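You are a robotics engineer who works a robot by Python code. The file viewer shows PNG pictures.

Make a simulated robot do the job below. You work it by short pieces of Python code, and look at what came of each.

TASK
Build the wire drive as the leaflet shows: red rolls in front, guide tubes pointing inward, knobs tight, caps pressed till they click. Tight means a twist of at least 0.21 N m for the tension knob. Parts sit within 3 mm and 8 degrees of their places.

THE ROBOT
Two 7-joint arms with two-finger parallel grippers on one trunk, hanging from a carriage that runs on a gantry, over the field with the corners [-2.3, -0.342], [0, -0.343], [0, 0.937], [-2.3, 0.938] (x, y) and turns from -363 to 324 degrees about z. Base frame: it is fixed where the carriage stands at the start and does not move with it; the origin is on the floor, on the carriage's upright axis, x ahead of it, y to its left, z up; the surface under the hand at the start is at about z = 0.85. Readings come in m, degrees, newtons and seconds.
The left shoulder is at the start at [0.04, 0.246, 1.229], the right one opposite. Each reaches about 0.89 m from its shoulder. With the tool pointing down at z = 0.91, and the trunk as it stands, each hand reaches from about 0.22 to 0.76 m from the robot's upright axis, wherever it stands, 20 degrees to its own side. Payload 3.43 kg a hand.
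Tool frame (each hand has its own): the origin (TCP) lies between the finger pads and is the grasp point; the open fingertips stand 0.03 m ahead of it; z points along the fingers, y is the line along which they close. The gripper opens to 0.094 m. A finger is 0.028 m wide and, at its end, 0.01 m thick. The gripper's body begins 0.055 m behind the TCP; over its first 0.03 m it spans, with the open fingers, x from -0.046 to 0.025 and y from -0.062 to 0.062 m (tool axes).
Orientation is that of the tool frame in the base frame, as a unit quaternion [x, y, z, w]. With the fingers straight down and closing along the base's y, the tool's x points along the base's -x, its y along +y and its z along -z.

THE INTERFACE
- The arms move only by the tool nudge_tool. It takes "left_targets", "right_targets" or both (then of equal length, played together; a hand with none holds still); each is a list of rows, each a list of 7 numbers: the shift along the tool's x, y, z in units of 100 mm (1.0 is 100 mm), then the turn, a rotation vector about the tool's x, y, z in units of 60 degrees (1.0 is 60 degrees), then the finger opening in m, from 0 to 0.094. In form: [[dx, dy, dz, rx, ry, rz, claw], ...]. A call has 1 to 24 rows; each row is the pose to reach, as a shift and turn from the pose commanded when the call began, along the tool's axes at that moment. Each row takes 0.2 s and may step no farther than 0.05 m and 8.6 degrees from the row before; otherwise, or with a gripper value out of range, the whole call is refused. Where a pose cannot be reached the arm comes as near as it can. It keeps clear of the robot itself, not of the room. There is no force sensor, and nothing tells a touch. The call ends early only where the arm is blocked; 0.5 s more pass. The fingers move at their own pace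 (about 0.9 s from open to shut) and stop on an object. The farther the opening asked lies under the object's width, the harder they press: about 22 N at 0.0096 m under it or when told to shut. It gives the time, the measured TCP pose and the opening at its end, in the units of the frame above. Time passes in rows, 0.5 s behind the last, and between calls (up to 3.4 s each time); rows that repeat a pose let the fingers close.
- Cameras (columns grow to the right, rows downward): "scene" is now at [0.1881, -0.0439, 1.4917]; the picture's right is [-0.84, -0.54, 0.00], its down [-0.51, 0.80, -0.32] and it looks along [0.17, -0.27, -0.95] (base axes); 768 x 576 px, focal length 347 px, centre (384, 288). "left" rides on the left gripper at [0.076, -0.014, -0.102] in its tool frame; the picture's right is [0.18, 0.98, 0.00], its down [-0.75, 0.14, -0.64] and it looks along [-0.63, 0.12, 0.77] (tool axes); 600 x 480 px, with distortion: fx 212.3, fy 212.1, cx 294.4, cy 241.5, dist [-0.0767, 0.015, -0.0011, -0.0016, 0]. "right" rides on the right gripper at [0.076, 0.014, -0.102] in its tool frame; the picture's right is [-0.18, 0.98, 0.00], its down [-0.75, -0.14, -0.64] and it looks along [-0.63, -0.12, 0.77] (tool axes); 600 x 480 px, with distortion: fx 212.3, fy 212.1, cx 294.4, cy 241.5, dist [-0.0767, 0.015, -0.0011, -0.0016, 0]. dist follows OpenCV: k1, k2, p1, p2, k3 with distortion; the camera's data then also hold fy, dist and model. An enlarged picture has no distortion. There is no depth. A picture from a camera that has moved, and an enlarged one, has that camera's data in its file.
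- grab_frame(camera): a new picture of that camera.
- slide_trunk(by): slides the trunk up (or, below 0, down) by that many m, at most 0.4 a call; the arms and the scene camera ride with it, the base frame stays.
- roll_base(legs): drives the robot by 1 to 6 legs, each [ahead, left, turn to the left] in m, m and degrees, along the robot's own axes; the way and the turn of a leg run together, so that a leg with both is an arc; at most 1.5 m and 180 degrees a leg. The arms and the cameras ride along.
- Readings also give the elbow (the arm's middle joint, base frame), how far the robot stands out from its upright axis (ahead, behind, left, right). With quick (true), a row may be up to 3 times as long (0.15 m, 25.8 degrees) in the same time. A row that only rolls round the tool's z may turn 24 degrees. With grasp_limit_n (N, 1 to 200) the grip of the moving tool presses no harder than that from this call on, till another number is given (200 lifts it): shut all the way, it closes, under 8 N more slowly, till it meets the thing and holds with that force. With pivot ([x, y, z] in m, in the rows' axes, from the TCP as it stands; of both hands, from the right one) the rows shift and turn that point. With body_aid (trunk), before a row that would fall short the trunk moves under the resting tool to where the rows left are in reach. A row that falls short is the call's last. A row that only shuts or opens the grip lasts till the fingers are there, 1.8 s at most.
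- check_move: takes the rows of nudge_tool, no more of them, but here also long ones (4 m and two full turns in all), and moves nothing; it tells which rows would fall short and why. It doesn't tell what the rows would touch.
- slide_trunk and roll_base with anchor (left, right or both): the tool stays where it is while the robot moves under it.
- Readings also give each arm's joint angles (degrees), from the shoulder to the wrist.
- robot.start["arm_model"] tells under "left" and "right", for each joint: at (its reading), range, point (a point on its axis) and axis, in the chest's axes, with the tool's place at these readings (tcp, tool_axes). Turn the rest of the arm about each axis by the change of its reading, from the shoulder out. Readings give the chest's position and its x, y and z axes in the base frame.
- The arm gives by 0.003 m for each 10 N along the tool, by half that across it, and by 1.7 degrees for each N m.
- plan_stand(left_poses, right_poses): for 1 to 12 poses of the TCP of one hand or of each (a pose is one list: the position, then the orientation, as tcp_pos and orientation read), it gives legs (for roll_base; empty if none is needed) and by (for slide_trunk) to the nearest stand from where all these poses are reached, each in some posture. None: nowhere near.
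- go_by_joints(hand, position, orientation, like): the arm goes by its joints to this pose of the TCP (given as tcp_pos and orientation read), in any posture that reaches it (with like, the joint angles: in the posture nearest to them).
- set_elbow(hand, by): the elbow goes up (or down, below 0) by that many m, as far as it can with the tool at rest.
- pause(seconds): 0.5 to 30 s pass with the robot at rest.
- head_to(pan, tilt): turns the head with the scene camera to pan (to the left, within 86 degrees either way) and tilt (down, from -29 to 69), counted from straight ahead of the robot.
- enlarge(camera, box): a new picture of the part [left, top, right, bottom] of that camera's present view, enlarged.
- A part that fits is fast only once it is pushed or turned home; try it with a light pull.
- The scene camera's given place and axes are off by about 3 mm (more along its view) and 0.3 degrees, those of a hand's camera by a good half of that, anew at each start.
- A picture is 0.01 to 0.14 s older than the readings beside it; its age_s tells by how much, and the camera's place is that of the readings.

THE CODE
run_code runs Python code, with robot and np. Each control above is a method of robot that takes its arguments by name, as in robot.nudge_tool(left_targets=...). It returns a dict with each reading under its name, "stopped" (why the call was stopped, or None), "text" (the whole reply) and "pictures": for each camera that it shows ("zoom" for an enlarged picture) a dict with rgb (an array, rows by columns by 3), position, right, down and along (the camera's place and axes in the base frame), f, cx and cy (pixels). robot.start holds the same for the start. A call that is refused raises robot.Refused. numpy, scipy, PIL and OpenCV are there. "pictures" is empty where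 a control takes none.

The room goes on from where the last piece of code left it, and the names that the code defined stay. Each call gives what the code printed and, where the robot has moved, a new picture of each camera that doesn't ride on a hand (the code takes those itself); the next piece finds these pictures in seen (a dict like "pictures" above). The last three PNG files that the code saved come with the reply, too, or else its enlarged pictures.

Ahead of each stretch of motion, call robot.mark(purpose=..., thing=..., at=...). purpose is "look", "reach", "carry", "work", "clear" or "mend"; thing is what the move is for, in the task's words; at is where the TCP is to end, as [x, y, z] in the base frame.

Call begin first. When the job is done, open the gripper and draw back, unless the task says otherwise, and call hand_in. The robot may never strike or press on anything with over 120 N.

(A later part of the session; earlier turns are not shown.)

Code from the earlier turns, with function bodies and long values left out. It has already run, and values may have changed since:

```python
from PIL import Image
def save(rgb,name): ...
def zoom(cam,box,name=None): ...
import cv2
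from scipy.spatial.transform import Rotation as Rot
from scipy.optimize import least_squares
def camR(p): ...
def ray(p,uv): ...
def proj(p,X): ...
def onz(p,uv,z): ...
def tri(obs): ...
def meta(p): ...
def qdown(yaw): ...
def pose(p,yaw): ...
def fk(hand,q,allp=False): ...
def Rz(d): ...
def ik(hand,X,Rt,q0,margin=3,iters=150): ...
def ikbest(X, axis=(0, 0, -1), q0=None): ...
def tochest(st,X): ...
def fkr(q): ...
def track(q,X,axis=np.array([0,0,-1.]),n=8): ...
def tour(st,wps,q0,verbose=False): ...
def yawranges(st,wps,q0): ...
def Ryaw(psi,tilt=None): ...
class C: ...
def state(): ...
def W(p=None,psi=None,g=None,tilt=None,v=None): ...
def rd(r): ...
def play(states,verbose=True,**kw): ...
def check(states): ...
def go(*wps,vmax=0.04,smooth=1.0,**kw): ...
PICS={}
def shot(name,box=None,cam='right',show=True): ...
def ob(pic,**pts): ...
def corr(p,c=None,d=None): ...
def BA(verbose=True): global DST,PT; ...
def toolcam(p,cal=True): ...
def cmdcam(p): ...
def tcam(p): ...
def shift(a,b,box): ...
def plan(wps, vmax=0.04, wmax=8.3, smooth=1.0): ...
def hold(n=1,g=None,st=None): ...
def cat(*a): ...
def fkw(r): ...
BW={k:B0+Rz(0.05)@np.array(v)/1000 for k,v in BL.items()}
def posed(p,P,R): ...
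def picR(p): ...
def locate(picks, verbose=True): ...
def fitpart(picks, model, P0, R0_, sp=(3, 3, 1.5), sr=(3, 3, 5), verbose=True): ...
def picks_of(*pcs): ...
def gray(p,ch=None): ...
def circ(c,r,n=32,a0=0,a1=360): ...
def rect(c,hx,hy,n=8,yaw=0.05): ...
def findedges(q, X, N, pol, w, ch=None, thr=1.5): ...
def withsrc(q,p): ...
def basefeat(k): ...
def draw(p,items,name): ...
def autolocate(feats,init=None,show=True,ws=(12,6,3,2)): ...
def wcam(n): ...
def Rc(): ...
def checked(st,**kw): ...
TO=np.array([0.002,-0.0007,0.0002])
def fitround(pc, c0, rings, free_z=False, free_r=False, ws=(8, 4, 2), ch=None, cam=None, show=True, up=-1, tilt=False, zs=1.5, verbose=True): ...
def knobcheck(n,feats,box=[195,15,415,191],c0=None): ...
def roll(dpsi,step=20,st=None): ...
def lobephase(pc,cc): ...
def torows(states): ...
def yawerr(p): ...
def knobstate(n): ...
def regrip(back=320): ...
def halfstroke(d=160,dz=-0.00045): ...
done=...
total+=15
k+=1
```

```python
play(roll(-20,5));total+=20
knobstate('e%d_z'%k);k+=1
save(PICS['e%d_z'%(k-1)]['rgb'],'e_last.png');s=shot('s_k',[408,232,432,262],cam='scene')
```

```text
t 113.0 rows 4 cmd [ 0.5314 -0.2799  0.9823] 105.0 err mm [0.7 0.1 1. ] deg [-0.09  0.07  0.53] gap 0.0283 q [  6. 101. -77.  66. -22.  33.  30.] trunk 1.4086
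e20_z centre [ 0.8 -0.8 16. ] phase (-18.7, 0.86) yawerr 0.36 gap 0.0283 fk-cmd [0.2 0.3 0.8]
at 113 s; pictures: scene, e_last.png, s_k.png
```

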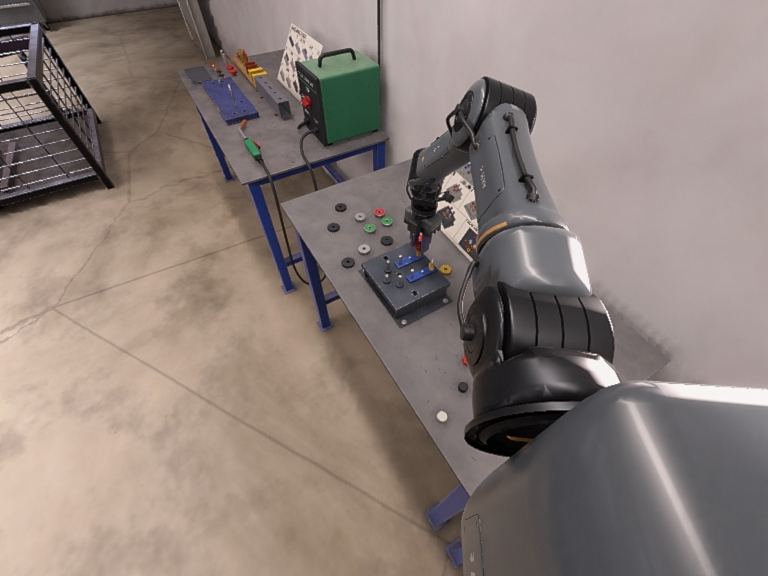

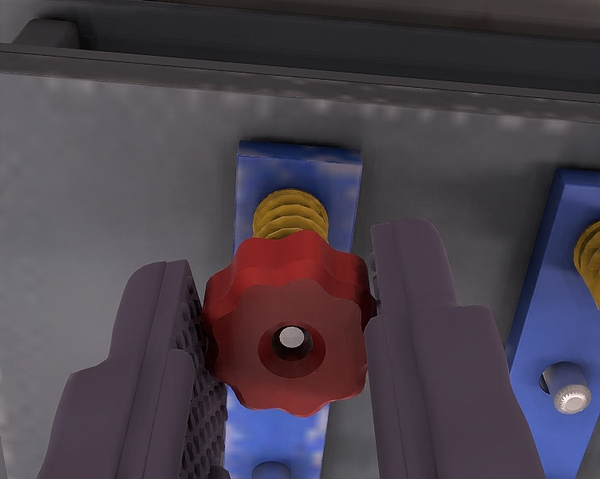

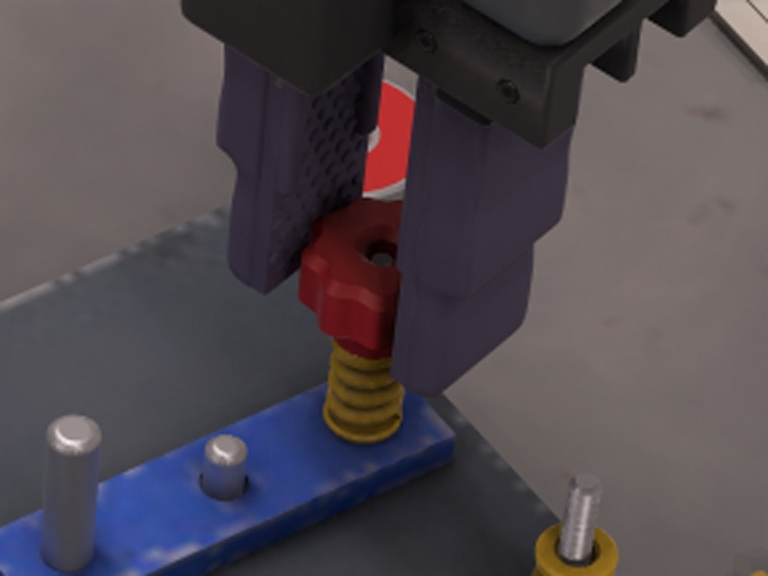

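```python
play(roll(-15,5));total+=15
knobstate('e%d_z'%k);k+=1
save(PICS['e%d_z'%(k-1)]['rgb'],'e_last.png')
print(C.last['right_joint angles'])
```

```text
t 113.9 rows 3 cmd [ 0.5314 -0.2799  0.9823] 90.0 err mm [0.9 0.5 1. ] deg [0.   0.   0.49] gap 0.0294 q [  9. 101. -79.  66. -23.  32.  44.] trunk 1.4086
e21_z centre [ 1.1 -0.7 16. ] phase (8.1, 0.86) yawerr 0.4 gap 0.0294 fk-cmd [0.5 0.6 1. ]
[8.7, 100.6, -79.1, 66.3, -23.3, 32.5, 43.5]
at 114 s; pictures: scene, e_last.png
```

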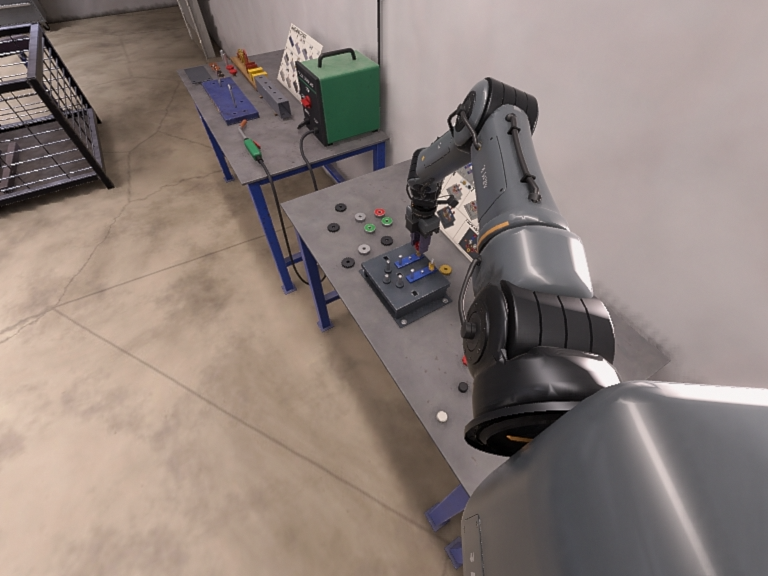

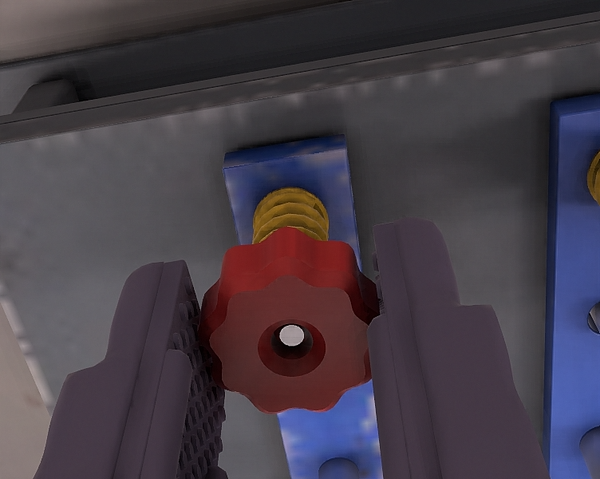

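```python
def springback(a,b):
    # rotation about the vertical between two pictures, from the still background
    A=cv2.cvtColor(PICS[a]['rgb'].astype(np.uint8),cv2.COLOR_RGB2GRAY);B=cv2.cvtColor(PICS[b]['rgb'].astype(np.uint8),cv2.COLOR_RGB2GRAY)
    m=np.zeros_like(A);m[10:270,10:-10]=255;m[165:,170:410]=0
    f=cv2.goodFeaturesToTrack(A,200,0.01,6,mask=m);g,s,e=cv2.calcOpticalFlowPyrLK(A,B,f,None,winSize=(15,15));f=f[s[:,0]>0,0];g=g[s[:,0]>0,0]
    qa=tcam(PICS[a]);X=np.array([onz(qa,u,0.11) for u in f])
    def fn(x): return (proj(qa,X@Rot.from_rotvec(np.radians(x[3:])).as_matrix().T+x[:3]/1000)-g).ravel()
    o=least_squares(fn,np.zeros(6),loss='cauchy',f_scale=0.2);print('n',len(f),'shift mm',np.round(o.x[:3],2),'rot deg',np.round(o.x[3:],2),'med',np.median(np.abs(o.fun)))
shot('e21_full',show=False)
robot.mark(purpose='clear',thing='tension knob',at=(C.P+[0,0,0.035]).tolist())
play(hold(1,0.05))
p=shot('e22_full',show=False);print(yawerr(p),C.last['right_joint angles'])
springback('e21_full','e22_full')
knobstate('e22_z');save(PICS['e22_z']['rgb'],'e_last.png')
```

```text
t 114.9 rows 1 cmd [ 0.5314 -0.2799  0.9823] 90.0 err mm [ 0.4 -0.3  1. ] deg [-0.16  0.    0.  ] gap 0.0501 q [  9. 101. -79.  66. -23.  32.  44.] trunk 1.4086
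-0.11 [8.8, 100.6, -79.4, 66.3, -23.1, 32.5, 44.0]
n 172 shift mm [-0.85 -0.44 -0.01] rot deg [ 0.   -0.06 -1.49] med 0.17306839423184783
e22_z centre [ 0.2 -1.3 16. ] phase (6.2, 0.89) yawerr -0.11 gap 0.0501 fk-cmd [-0.1 -0.5  0.6]
at 115 s; pictures: scene, e_last.png
```

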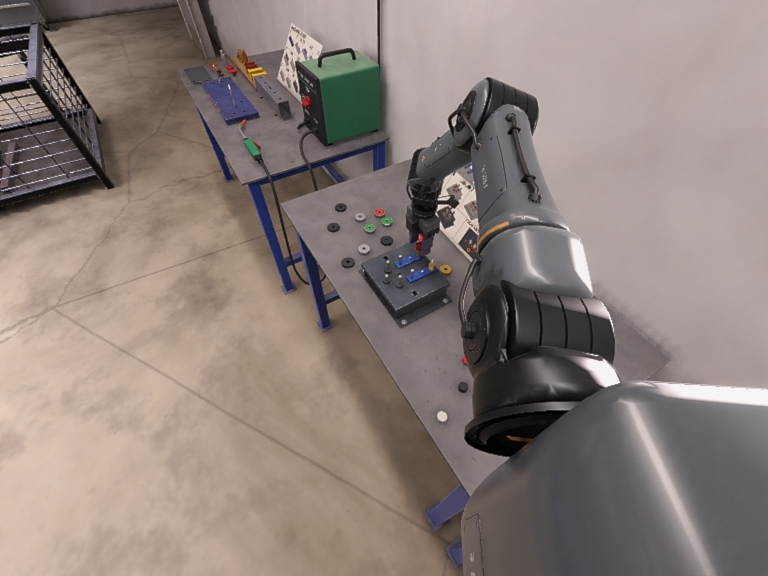

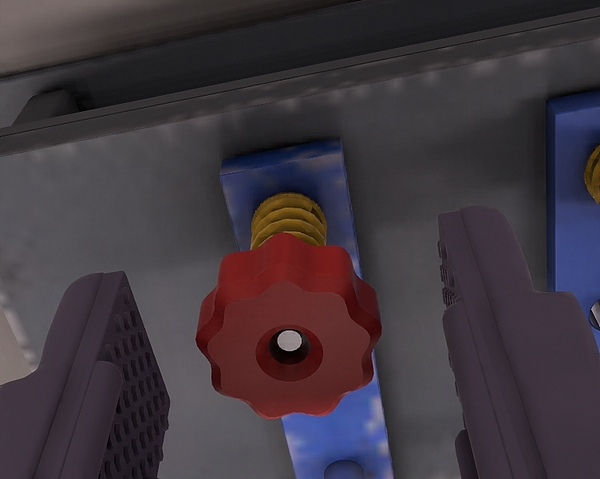

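```python
sp=PT['knob2']-TO
s2=plan([W(C.P+[0,0,0.04],v=0.025),W([0.25,-0.225,1.0],185),W([sp[0],sp[1],0.94],200),W([sp[0],sp[1],0.896],v=0.015)],vmax=0.04)
robot.mark(purpose='reach',thing='second tension knob',at=[sp[0],sp[1],0.889])
checked(s2)
p=shot('f1_z',[225,135,365,247],show=False);print(fkw(C.last)-C.P)
c=fitround('f1_z',[0,0,0.0232],[(.0054,0,0,0,360)],ch=(1,0,0),ws=(16,8,4,2));print(lobephase('f1_z',c))
s=shot('s_a',[385,225,465,285],cam='scene')
```

```text
t 119.2 rows 19 cmd [ 0.1958 -0.2104  0.896 ] 200.0 err mm [-0.4  1.2 -1.1] deg [0.09 0.13 0.15] gap 0.0501 q [ -6.  99. -98. 118.  15. -18. -61.] trunk 1.4086
[0.0001 0.0007 0.0004]
centre [ 0.48  2.37 23.2 ] tilt [ 0. -0.] r [np.float64(5.4)] med px 0.16 n 48
(11.1, 0.84)
at 119 s; pictures: scene, o_f1_z.png, s_a.png
```

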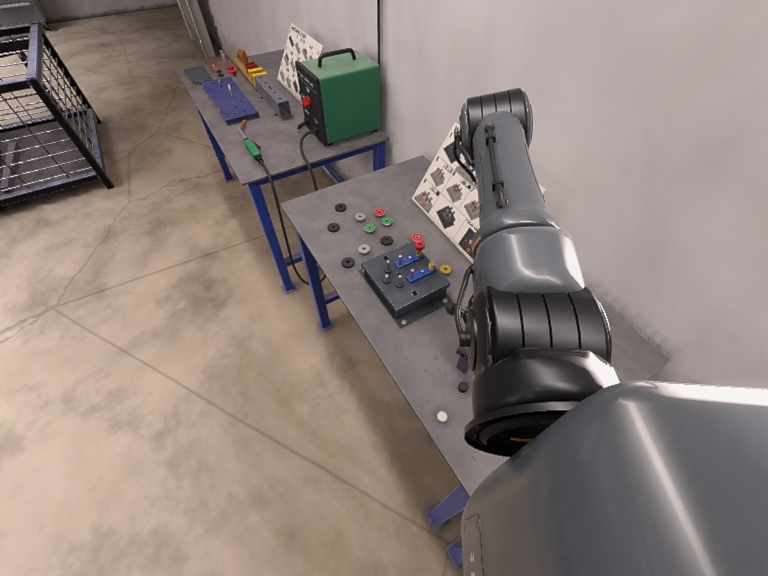

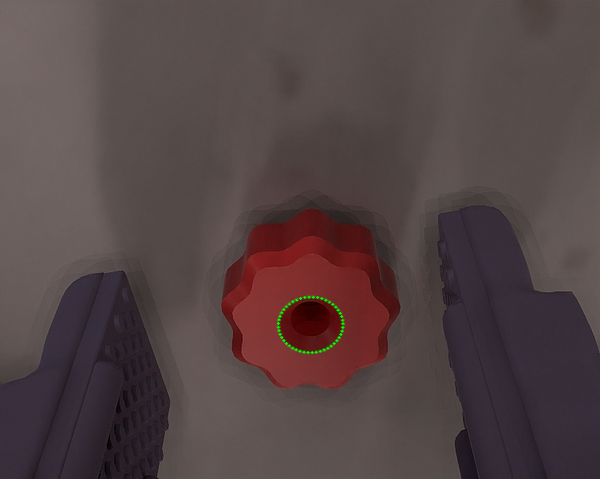

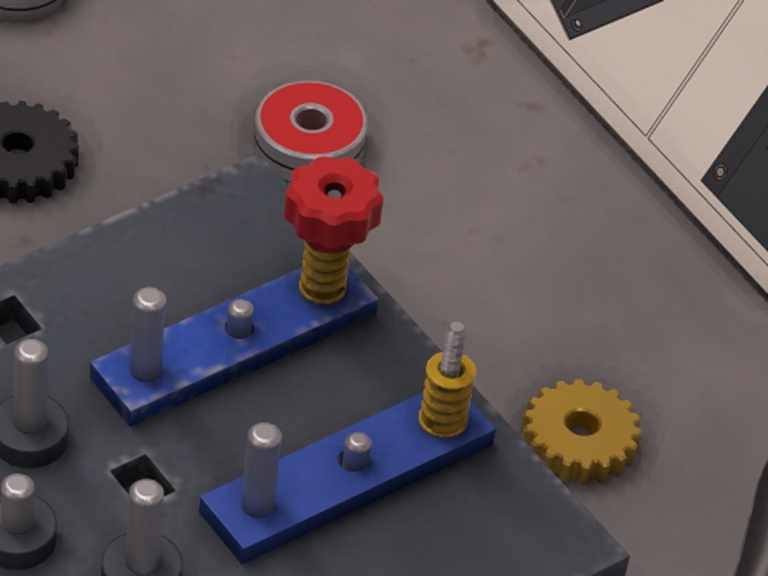

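```python
CT_p=np.array([0.0790,0.0154,-0.1040]);TO=np.array([0.0016,-0.0001,0.0002]);c=c+[0.0008,0.0006,0]
tgt=C.P+Rc()@(c-np.array([0.0,0.0,0.016]))
st=plan([W(tgt,199)],vmax=0.005)
play(cat(st,hold(1,0.0,st)))
t=BW['studR']-TO
robot.mark(purpose='carry',thing='second tension knob',at=[t[0],t[1],0.984])
checked(plan([W(C.P+[0,0,0.05],v=0.03),W([0.30,-0.235,1.02],250),W([t[0],t[1],1.025],315),W([t[0],t[1],1.007],v=0.008)]))
p=shot('f3_z',[225,135,365,247],show=False);p=shot('f3_z2',[230,15,470,207],show=False);print(fkw(C.last)-C.P)
c=fitround('f3_z',[0,0,0.016],[(.0054,0,0,0,360)],ch=(1,0,0),ws=(10,6,4,2))
Pt,Rt=autolocate({'f3_z2':['C','L','shL','pivL','pivR']},init=TO)
print(Pt+Rt@c,BW['studR'])
```

```text
t 121.0 rows 4 cmd [ 0.198  -0.2127  0.8888] 199.0 err mm [-0.4  1.4 -0.1] deg [0.23 0.04 0.11] gap 0.0286 q [ -6.  98. -98. 117.  15. -18. -60.] trunk 1.4086
t 125.1 rows 19 cmd [ 0.4678 -0.2807  1.007 ] 315.0 err mm [1.1 0.2 2.2] deg [-0.06  0.15 -0.03] gap 0.0286 q [ -28.  114.  -74.   85.   14.   26. -157.] trunk 1.4086
[-0.0003  0.0004  0.0007]
centre [-0.02 -0.08 16.  ] tilt [ 0. -0.] r [np.float64(5.4)] med px 0.29 n 48
tool-cmd mm [ 2.22 -0.62  0.96] rot vs cmd [0.   0.11 0.11] n 124 med px 0.34
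[ 0.4699 -0.2814  0.992 ] [ 0.4694 -0.2808  0.9638]
at 125 s; pictures: scene, o_f3_z.png, o_f3_z2.png
```

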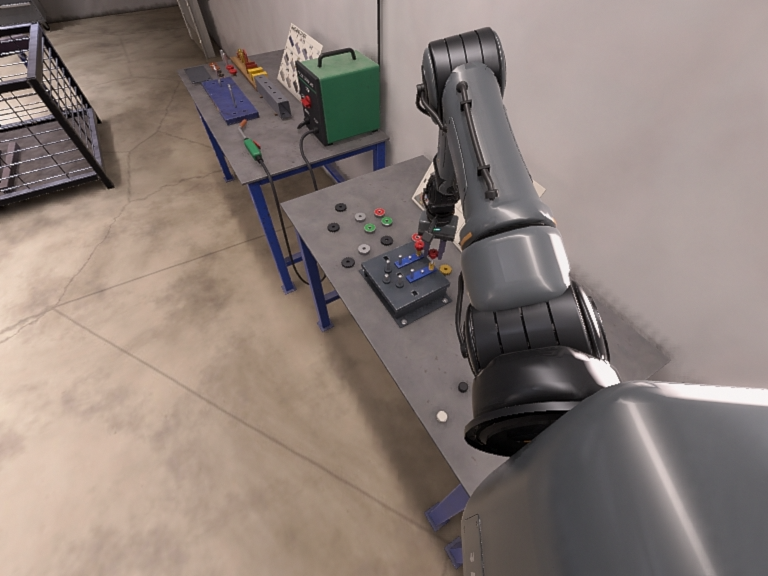

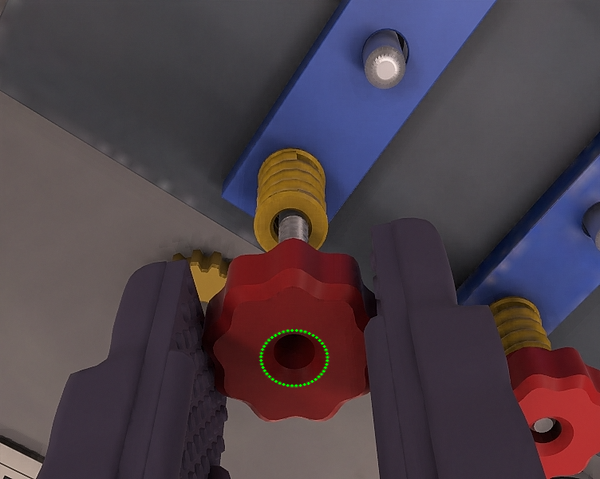

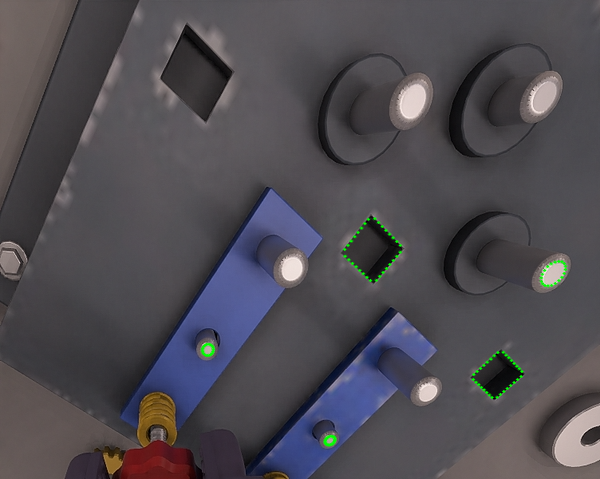

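```python
P=C.P.copy()
go(W(P+[-0.0004,0.0005,-0.004],v=0.004),W(P+[-0.0004,0.0005,-0.024]),vmax=0.005)
knobstate('f4_z');save(PICS['f4_z']['rgb'],'f4_z.png')
e=fkw(C.last)-C.P
assert 0.002<e[2]<0.006
robot.mark(purpose='work',thing='second tension knob',at=[0.4678,-0.2806,0.9825])
s1=plan([W(C.P+[0.0003,-0.0003,0.0005],C.psi-8)],smooth=0.01)
checked(cat(s1,roll(-327,22,st=s1)));total2=335
knobstate('f5_z');save(PICS['f5_z']['rgb'],'f5_z.png')
```

```text
t 126.5 rows 6 cmd [ 0.4674 -0.2802  0.983 ] 315.0 err mm [-0.2 -0.9  4.5] deg [-0.06  0.15 -0.03] gap 0.0287 q [ -29.  111.  -71.   83.   12.   25. -158.] trunk 1.4088
f4_z centre [ 0.1 -0.1 16. ] phase (8.5, 0.8) yawerr -0.04 gap 0.0287 fk-cmd [0.2 0.6 4.5]
t 130.1 rows 16 cmd [ 0.4677 -0.2805  0.9835] -20.0 err mm [0.3 0.6 2.8] deg [0.04 0.23 0.19] gap 0.0282 q [  48.  109. -107.   81.  -35.   21.  144.] trunk 1.4083
f5_z centre [-0.  -0.1 16. ] phase (6.3, 0.65) yawerr 0.06 gap 0.0282 fk-cmd [0.4 0.6 3. ]
at 130 s; pictures: scene, f4_z.png, f5_z.png
```

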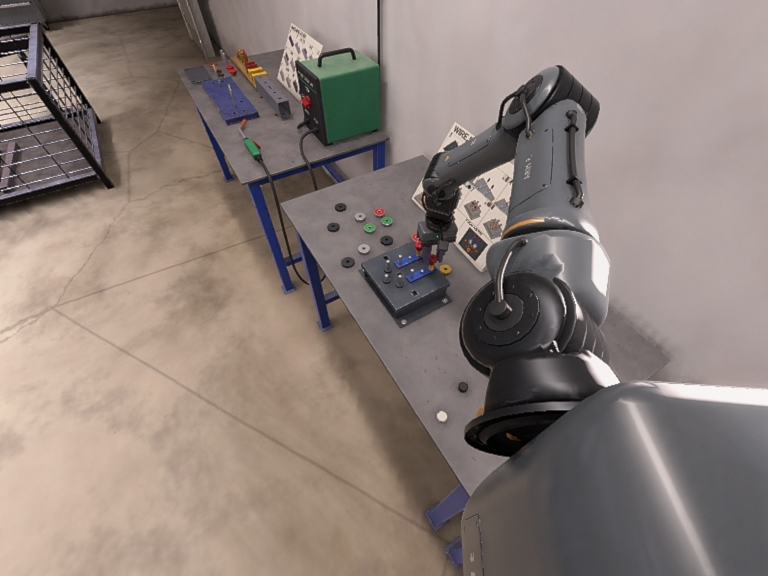

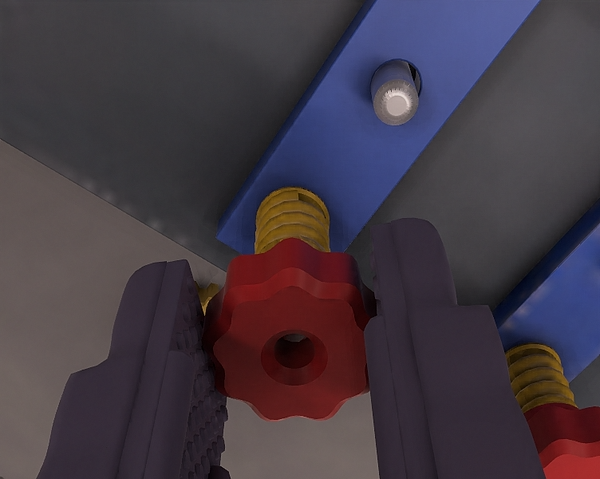

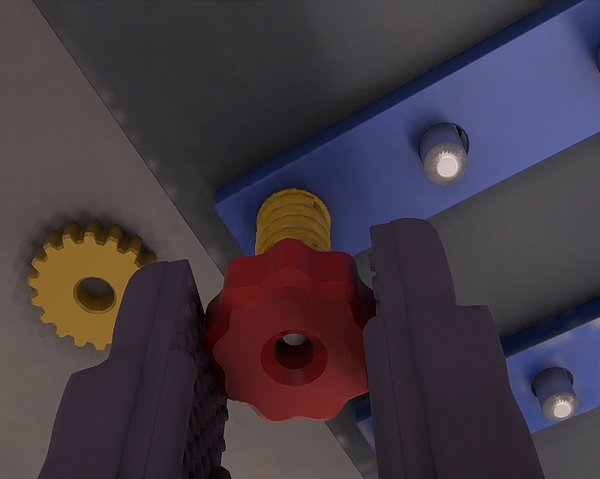

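```python
s=shot('s_b',[440,130,540,205],cam='scene')
def regrip(back=320,dz=0):
    s1=hold(1,0.04)
    if dz: s1=cat(s1,plan([W(C.P+[0,0,dz],C.psi+8,g=0.04)],smooth=0.01));back-=8
    s3=roll(back,23.6,st=s1)
    play(cat(s1,s3,hold(1,st=s3),hold(1,0.0,s3)),verbose=False)
def stroke(d,dz):
    s1=plan([W(C.P+[0,0,dz],C.psi-8)],smooth=0.01)
    play(cat(s1,roll(-(d-8),22,st=s1)),verbose=False)
k=6;done=False
for i in range(3):
    regrip(330,0.002 if i==0 else 0);ph0,_,_=knobstate('f%d_z'%k);k+=1
    stroke(330,-0.0009);total2+=330;ph,ye,e=knobstate('f%d_z'%k);k+=1
    if ye>0.25 or abs(e[2])>0.002: done=True;break
print(total2,done,C.psi,C.P)
save(PICS['f%d_z'%(k-1)]['rgb'],'f_last.png')
```

```text
f6_z centre [ 0.8 -0.1 16. ] phase (16.9, 0.8) yawerr -0.03 gap 0.0291 fk-cmd [-0.5 -0.5  0.3]
f7_z centre [ 0.8 -0.1 16. ] phase (16.5, 0.78) yawerr -0.15 gap 0.0291 fk-cmd [ 0.6 -0.6  0.5]
f8_z centre [-0.2 -0.1 16. ] phase (-12.7, 0.85) yawerr -0.05 gap 0.0277 fk-cmd [0.7 0.4 2.2]
f9_z centre [ 0.1 -0.1 16. ] phase (-11.1, 0.95) yawerr -0.19 gap 0.0273 fk-cmd [ 1.1 -0.3 -0.1]
f10_z centre [ 0.7 -0.  16. ] phase (-1.5, 0.82) yawerr -0.13 gap 0.0287 fk-cmd [0.1 0.1 3.1]
f11_z centre [ 0.7 -0.1 16. ] phase (-2.1, 0.81) yawerr -0.33 gap 0.0286 fk-cmd [ 0.7 -0.3  1.5]
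1325 False -20.0 [ 0.4677 -0.2805  0.9828]
at 155 s; pictures: scene, s_b.png, f_last.png
```

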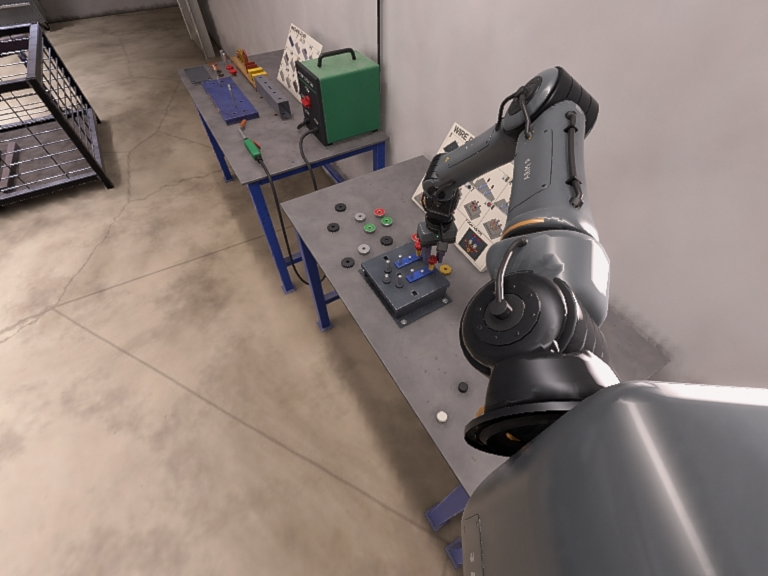

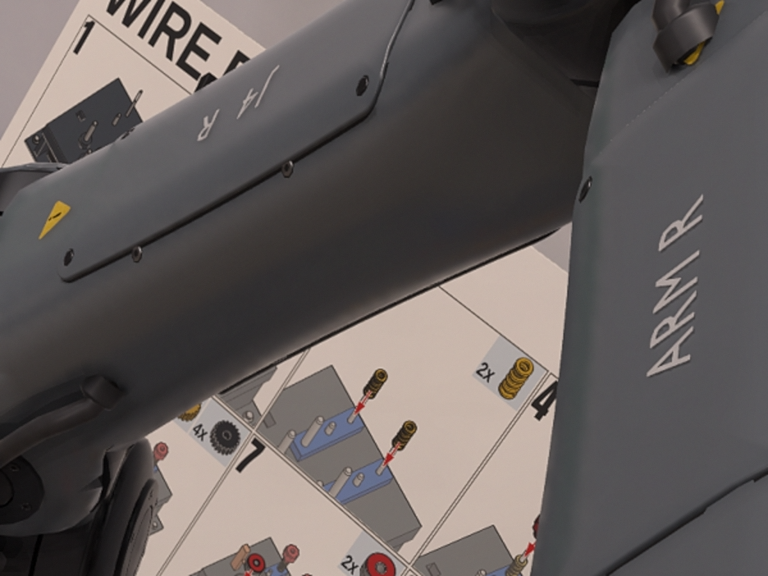

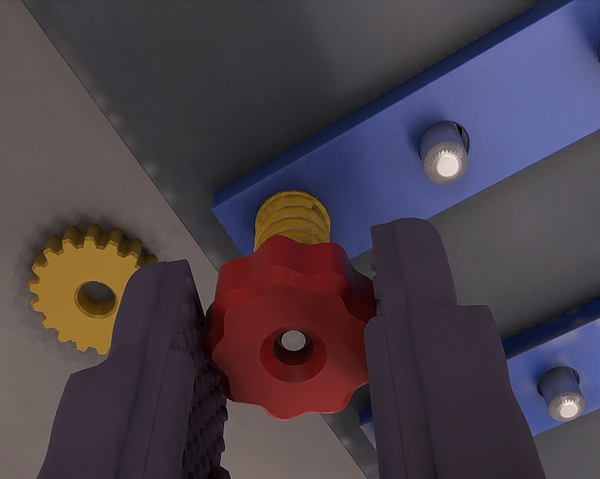

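```python
regrip(200,0.0005);knobstate('f%d_z'%k);k+=1
stroke(120,-0.0004);total2+=120;knobstate('f%d_z'%k);k+=1
play(roll(-35,5));total2+=35;knobstate('f%d_z'%k);k+=1
save(PICS['f%d_z'%(k-1)]['rgb'],'f_last.png');print(total2)
```

```text
f12_z centre [ 0.4  0.1 16. ] phase (-0.8, 0.81) yawerr 0.03 gap 0.0285 fk-cmd [1.9 0.1 1.5]
f13_z centre [ 0.5  0.1 16. ] phase (-0.2, 0.79) yawerr -0.02 gap 0.0285 fk-cmd [ 0.6 -0.7  1.8]
t 162.4 rows 7 cmd [ 0.4677 -0.2805  0.9829] 25.0 err mm [ 0.8 -0.5  0.6] deg [-0.11 -0.02  0.29] gap 0.0292 q [  37.  109. -102.   82.  -28.   22.  104.] trunk 1.4085
f14_z centre [ 1.6 -0.  16. ] phase (-16.0, 0.84) yawerr 0.16 gap 0.0292 fk-cmd [0.9 0.  1.7]
1480
at 162 s; pictures: scene, f_last.png
```

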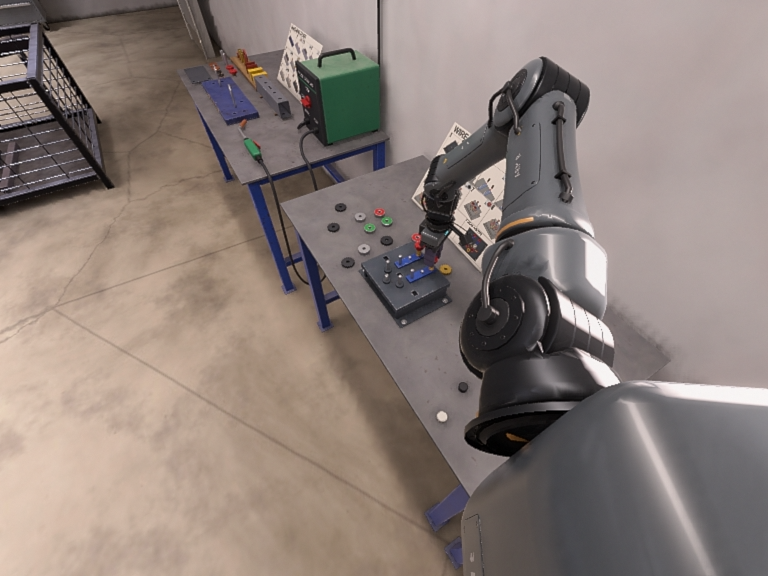

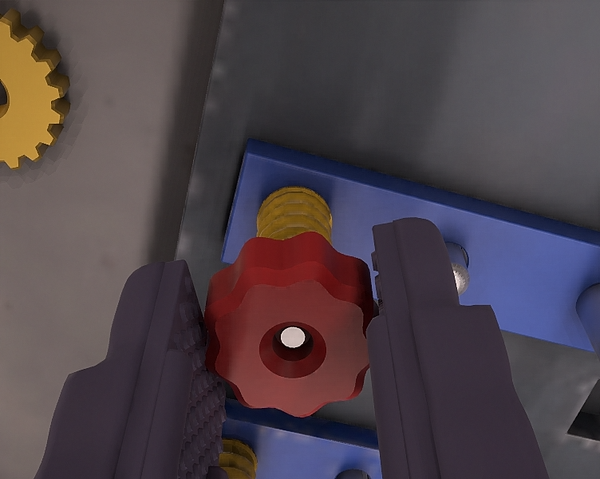

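```python
play(roll(-25,5));total2+=25;knobstate('f%d_z'%k);k+=1
save(PICS['f%d_z'%(k-1)]['rgb'],'f_last.png');shot('f20_full',show=False);print(C.last['right_joint angles'])
q=wcam('zD')
for z in (0.905,0.91,0.915,0.92): print(z,[onz(q,uv,z) for uv in [(235,142),(408,240),(590,344)]])
p=PICS['b3_full'];Pt_,Rt_=autolocate({'b3_z2':['C','L','R','mot','shL','shR'],'b3_z':['pivL','studL','C','R']},show=False);qb=posed(p,Pt_,Rt_)
save(cv2.resize(p['rgb'][225:295,95:225].astype(np.uint8),None,fx=6,fy=6,interpolation=cv2.INTER_CUBIC),'rack.png')
```

```text
t 163.7 rows 5 cmd [ 0.4677 -0.2805  0.9829] 0.0 err mm [ 0.9 -0.7  0.7] deg [-0.23  0.    0.8 ] gap 0.0271 q [  42.  109. -104.   81.  -31.   21.  127.] trunk 1.4085
f15_z centre [ 1.6  0.  16. ] phase (7.1, 0.68) yawerr 0.78 gap 0.0271 fk-cmd [ 1.1 -0.2  1.8]
[42.1, 108.8, -104.5, 81.4, -30.7, 21.1, 126.7]
0.905 [array([ 0.2811, -0.3551,  0.905 ]), array([ 0.2204, -0.355 ,  0.905 ]), array([ 0.1601, -0.3547,  0.905 ])]
0.91 [array([ 0.2805, -0.3526,  0.91  ]), array([ 0.2203, -0.3526,  0.91  ]), array([ 0.1605, -0.3522,  0.91  ])]
0.915 [array([ 0.2798, -0.3502,  0.915 ]), array([ 0.2201, -0.3501,  0.915 ]), array([ 0.1608, -0.3498,  0.915 ])]
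0.92 [array([ 0.2791, -0.3478,  0.92  ]), array([ 0.22  , -0.3477,  0.92  ]), array([ 0.1611, -0.3474,  0.92  ])]
tool-cmd mm [ 0.22 -1.8  -0.17] rot vs cmd [-0.02 -0.15 -0.04] n 255 med px 0.37
at 164 s; pictures: scene, f_last.png, rack.png
```

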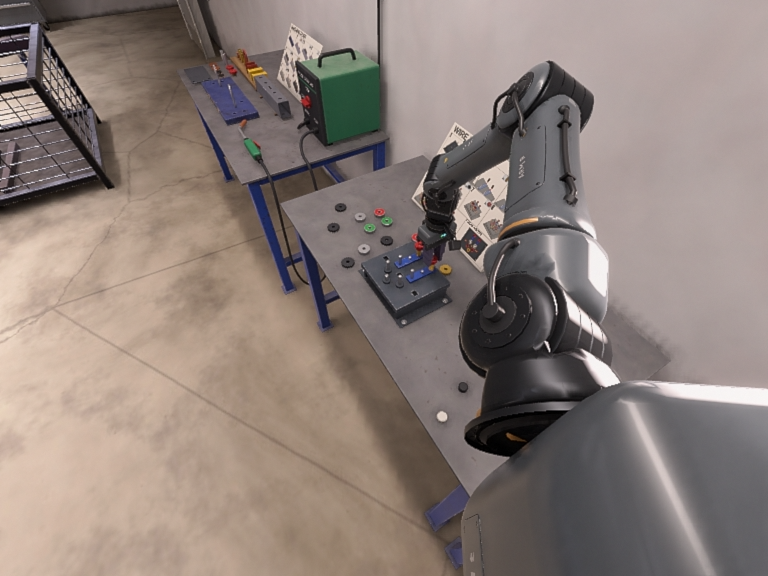

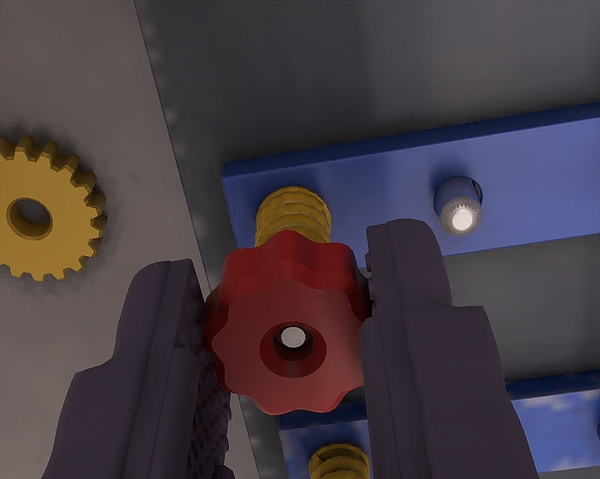

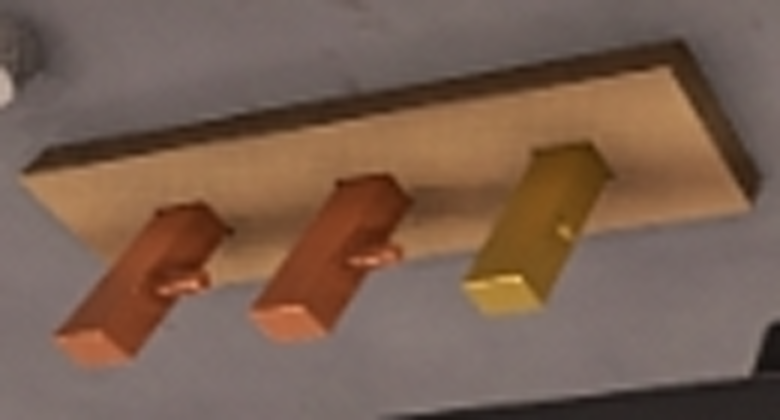

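```python
for n,a,b in [('brass',(235,142),(178.75,273.9)),('cu1',(408,240),(143.4,278.4)),('cu2',(590,344),(110.1,282.6))]:
    X,e=tri([(wcam('zD'),a),(qb,b)]);PT[n]=X;print(n,X,np.round(e,4))
robot.mark(purpose='clear',thing='second tension knob',at=(C.P+[0,0,0.035]).tolist())
play(hold(1,0.04));p=shot('f21_full',show=False);print(yawerr(p));springback('f20_full','f21_full')
sp=PT['brass']-TO
s2=plan([W(C.P+[0,0,0.035],v=0.025),W([0.31,-0.34,1.01]),W([sp[0],sp[1],sp[2]+0.055]),W([sp[0],sp[1],sp[2]+0.022],v=0.015)],vmax=0.04)
robot.mark(purpose='reach',thing='brass guide',at=[sp[0],sp[1],sp[2]+0.012])
checked(s2)
p=shot('g1_z',[225,115,365,227]);print(fkw(C.last)-C.P)
```

```text
brass [ 0.2807 -0.3535  0.9084] [0.0001 0.0001]
cu1 [ 0.2204 -0.3539  0.9075] [0.0002 0.0002]
cu2 [ 0.1604 -0.3531  0.9082] [0. 0.]
t 164.4 rows 1 cmd [ 0.4677 -0.2805  0.9829] 0.0 err mm [ 0.7 -0.6  0.6] deg [-0.11  0.    0.23] gap 0.0401 q [  42.  109. -104.   81.  -31.   21.  127.] trunk 1.4085
0.17
n 136 shift mm [-0.3  -0.04  0.11] rot deg [ 0.11  0.05 -0.88] med 0.1495620964910387
t 167.1 rows 11 cmd [ 0.2791 -0.3534  0.9302] 0.0 err mm [ 2.5 -0.8  2.2] deg [-0.11  0.    0.23] gap 0.0401 q [  58.  120. -141.   97.  -10.    9.  120.] trunk 1.4087
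[ 0.0028 -0.0002  0.0026]
at 167 s; pictures: scene, g1_z.png
```

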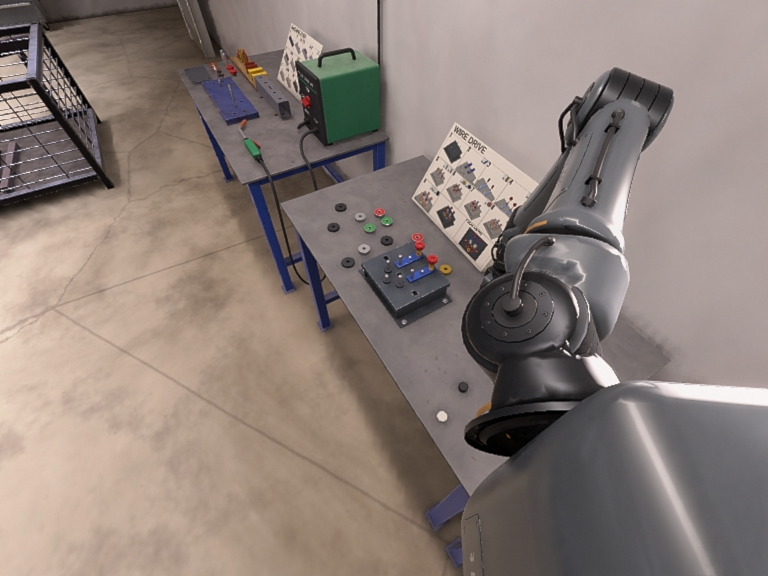

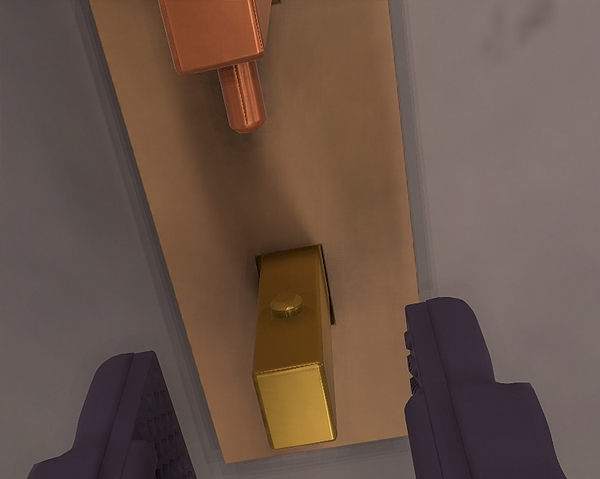

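```python
q=tcam(PICS['g1_z'])
cs=np.array([onz(q,uv,0.0247) for uv in [(252,372),(320,362),(337,441),(273,449)]]);print(cs*1000,cs.mean(0)*1000)
for z in (0.068,0.070,0.072): print(z,np.array([onz(q,uv,z) for uv in [(255,256),(321,244),(335,324),(262,254),(317,246)]])*1000)
p=shot('g1_z2',[260,160,330,224]);s=shot('s_a',[385,225,465,285],cam='scene');s=shot('s_b',[405,120,545,225],cam='scene')
```

```text
[[ 9.3116 -5.2786 24.7   ]
 [ 8.9955  6.1362 24.7   ]
 [-6.9149  6.4059 24.7   ]
 [-6.432  -5.0237 24.7   ]] [ 1.24  0.56 24.7 ]
0.068 [[11.5859 -5.7865 68.    ]
 [11.4895  7.763  68.    ]
 [-6.2272  7.7233 68.    ]
 [11.7232 -4.3056 68.    ]
 [11.2385  6.9034 68.    ]]
0.07 [[10.802  -6.0328 70.    ]
 [10.7045  7.6742 70.    ]
 [-7.2182  7.6341 70.    ]
 [10.9409 -4.5347 70.    ]
 [10.4506  6.8046 70.    ]]
0.072 [[10.0181 -6.2792 72.    ]
 [ 9.9195  7.5854 72.    ]
 [-8.2092  7.5448 72.    ]
 [10.1586 -4.7639 72.    ]
 [ 9.6627  6.7058 72.    ]]
at 167 s; pictures: g1_z2.png, s_a.png, s_b.png
```

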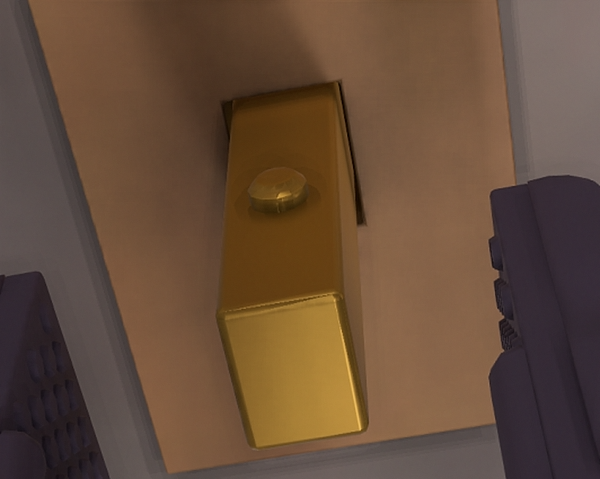

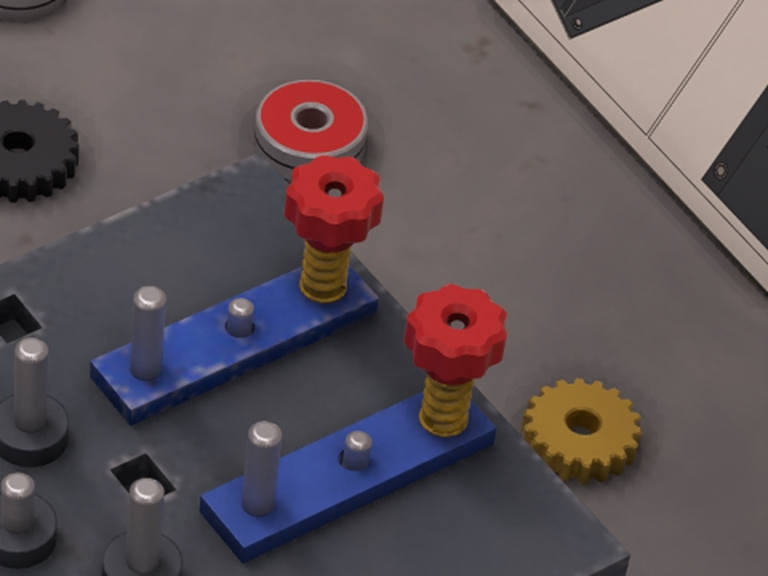

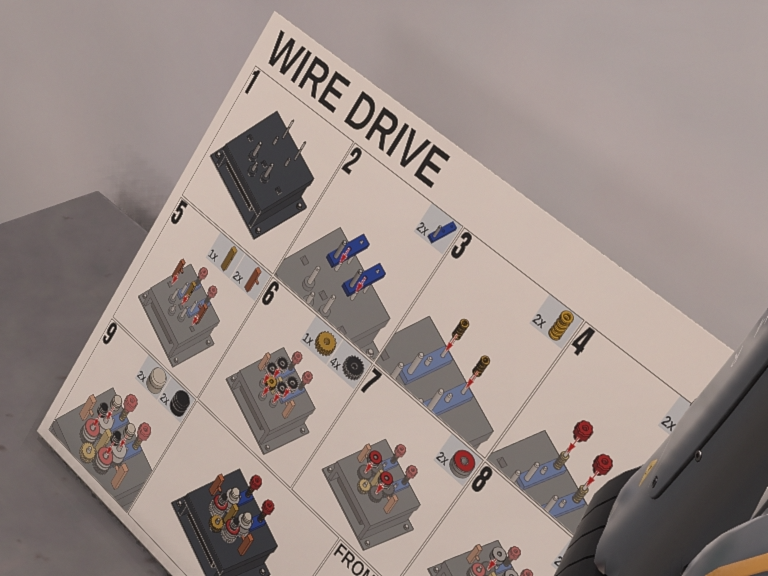

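```python
st=plan([W(C.P+[0.0005,0.0004,-0.011])],vmax=0.005)
play(cat(st,hold(1,0.0,st)))
p=shot('g2_z',[225,115,365,227],show=False);print(fkw(C.last)-C.P)
zg=C.P[2]+(fkw(C.last)-C.P)[2]-0.0005-0.9081;print('top in tool',zg)
t=BW['C']-TO
robot.mark(purpose='carry',thing='brass guide',at=[t[0],t[1],0.972])
checked(plan([W(C.P+[0,0,0.02],v=0.01),W(C.P+[0.01,0.01,0.08]),W([0.40,-0.21,1.05]),W([t[0],t[1],1.045]),W([t[0],t[1],1.005],v=0.02),W([t[0],t[1],0.9885],v=0.007)]))
p=shot('g3_full');p=shot('g3_z',[240,125,350,235]);print(fkw(C.last)-C.P)
```

```text
t 169.0 rows 5 cmd [ 0.2796 -0.353   0.9192] 0.0 err mm [ 0.5 -0.3  0.3] deg [-0.11  0.    0.23] gap 0.0114 q [  60.  119. -144.   96.   -9.    8.  120.] trunk 1.4087
[0.001  0.0003 0.0016]
top in tool 0.012211428177750672
t 172.6 rows 16 cmd [ 0.4997 -0.1927  0.9885] 0.0 err mm [0.4 0.5 0.9] deg [-0.11  0.    0.23] gap 0.0113 q [ 38. 104. -89.  83. -42.  16. 131.] trunk 1.4082
[0.0011 0.0019 0.0003]
at 173 s; pictures: scene, g3_full.png, g3_z.png
```

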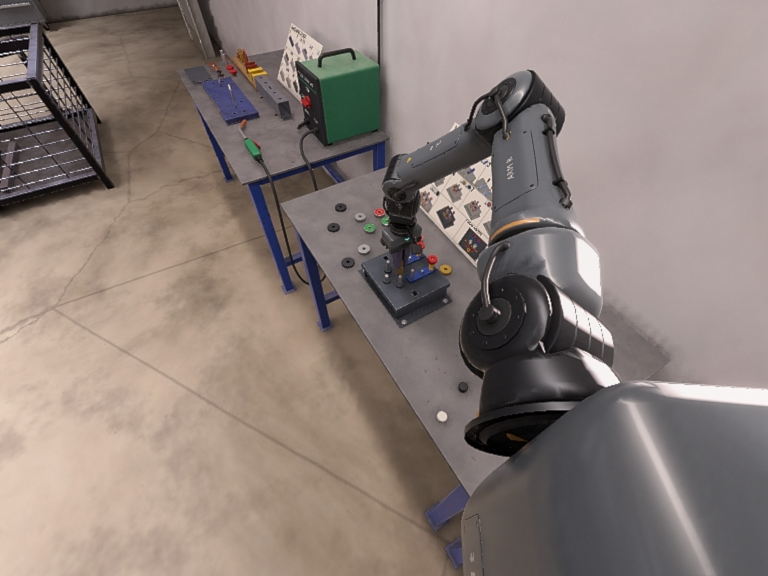

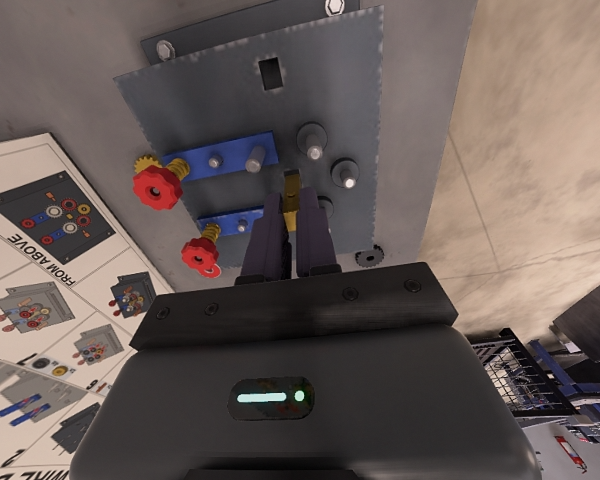

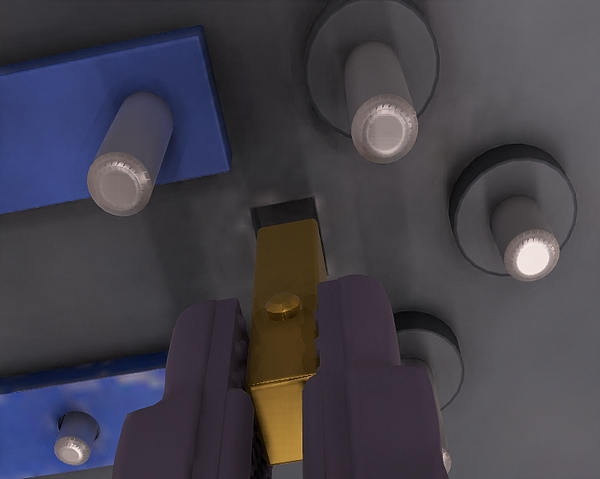

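```python
p=shot('g3_z3',[262,160,326,232]);p=shot('g3_z2',[195,45,375,189],show=False)
Pt,Rt=autolocate({'g3_z2':['R','pivR','shR','mot'],'g3_z':['pivL','mot']},init=TO,show=False)
q=tcam(PICS['g3_z'])
print('top',np.array([onz(q,uv,0.0122) for uv in [(249,384),(311,373),(272,464),(300,460)]])*1000)
for z in (0.064,0.066,0.068): print(z,np.array([onz(q,uv,z) for uv in [(257,229),(316,218)]])*1000)
print('socket in tool',(np.array([BW['C'+str(i)] for i in (1,2,3,4)])-Pt)@Rt*1000)
s=shot('s_a',[385,245,425,295],cam='scene')
q=wcam('zD');items=[]
for n in ('brass','cu1','cu2'):
    for dx,dy in ((.008,.006),(-.008,.006),(-.008,-.006)):
        items.append((proj(q,np.array([[PT[n][0]+dx,PT[n][1]+dy,z] for z in np.linspace(0.862,0.908,10)])),(0,255,0)))
draw(PICS['zD'],items,'o_zD')
im=Image.open('o_zD.png').crop((160,100,640,440)).resize((1200,850),Image.BICUBIC);im.save('o_zD.png')
```

```text
tool-cmd mm [3.47 0.99 0.4 ] rot vs cmd [-0.39 -0.03  0.21] n 132 med px 0.59
top [[ 7.9661 -5.4269 12.2   ]
 [ 8.088   4.168  12.2   ]
 [-7.663  -5.151  12.2   ]
 [-7.7281 -0.5204 12.2   ]]
0.064 [[10.4709 -5.3246 64.    ]
 [10.4624  6.3151 64.    ]]
0.066 [[ 9.6551 -5.5713 66.    ]
 [ 9.6465  6.2069 66.    ]]
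0.068 [[ 8.8392 -5.818  68.    ]
 [ 8.8306  6.0988 68.    ]]
socket in tool [[-6.5688 -7.1926 74.8532]
 [10.4311 -7.1449 74.8437]
 [10.394   6.0547 74.7537]
 [-6.6059  6.007  74.7632]]
at 173 s; pictures: g3_z3.png, s_a.png, o_zD.png
```

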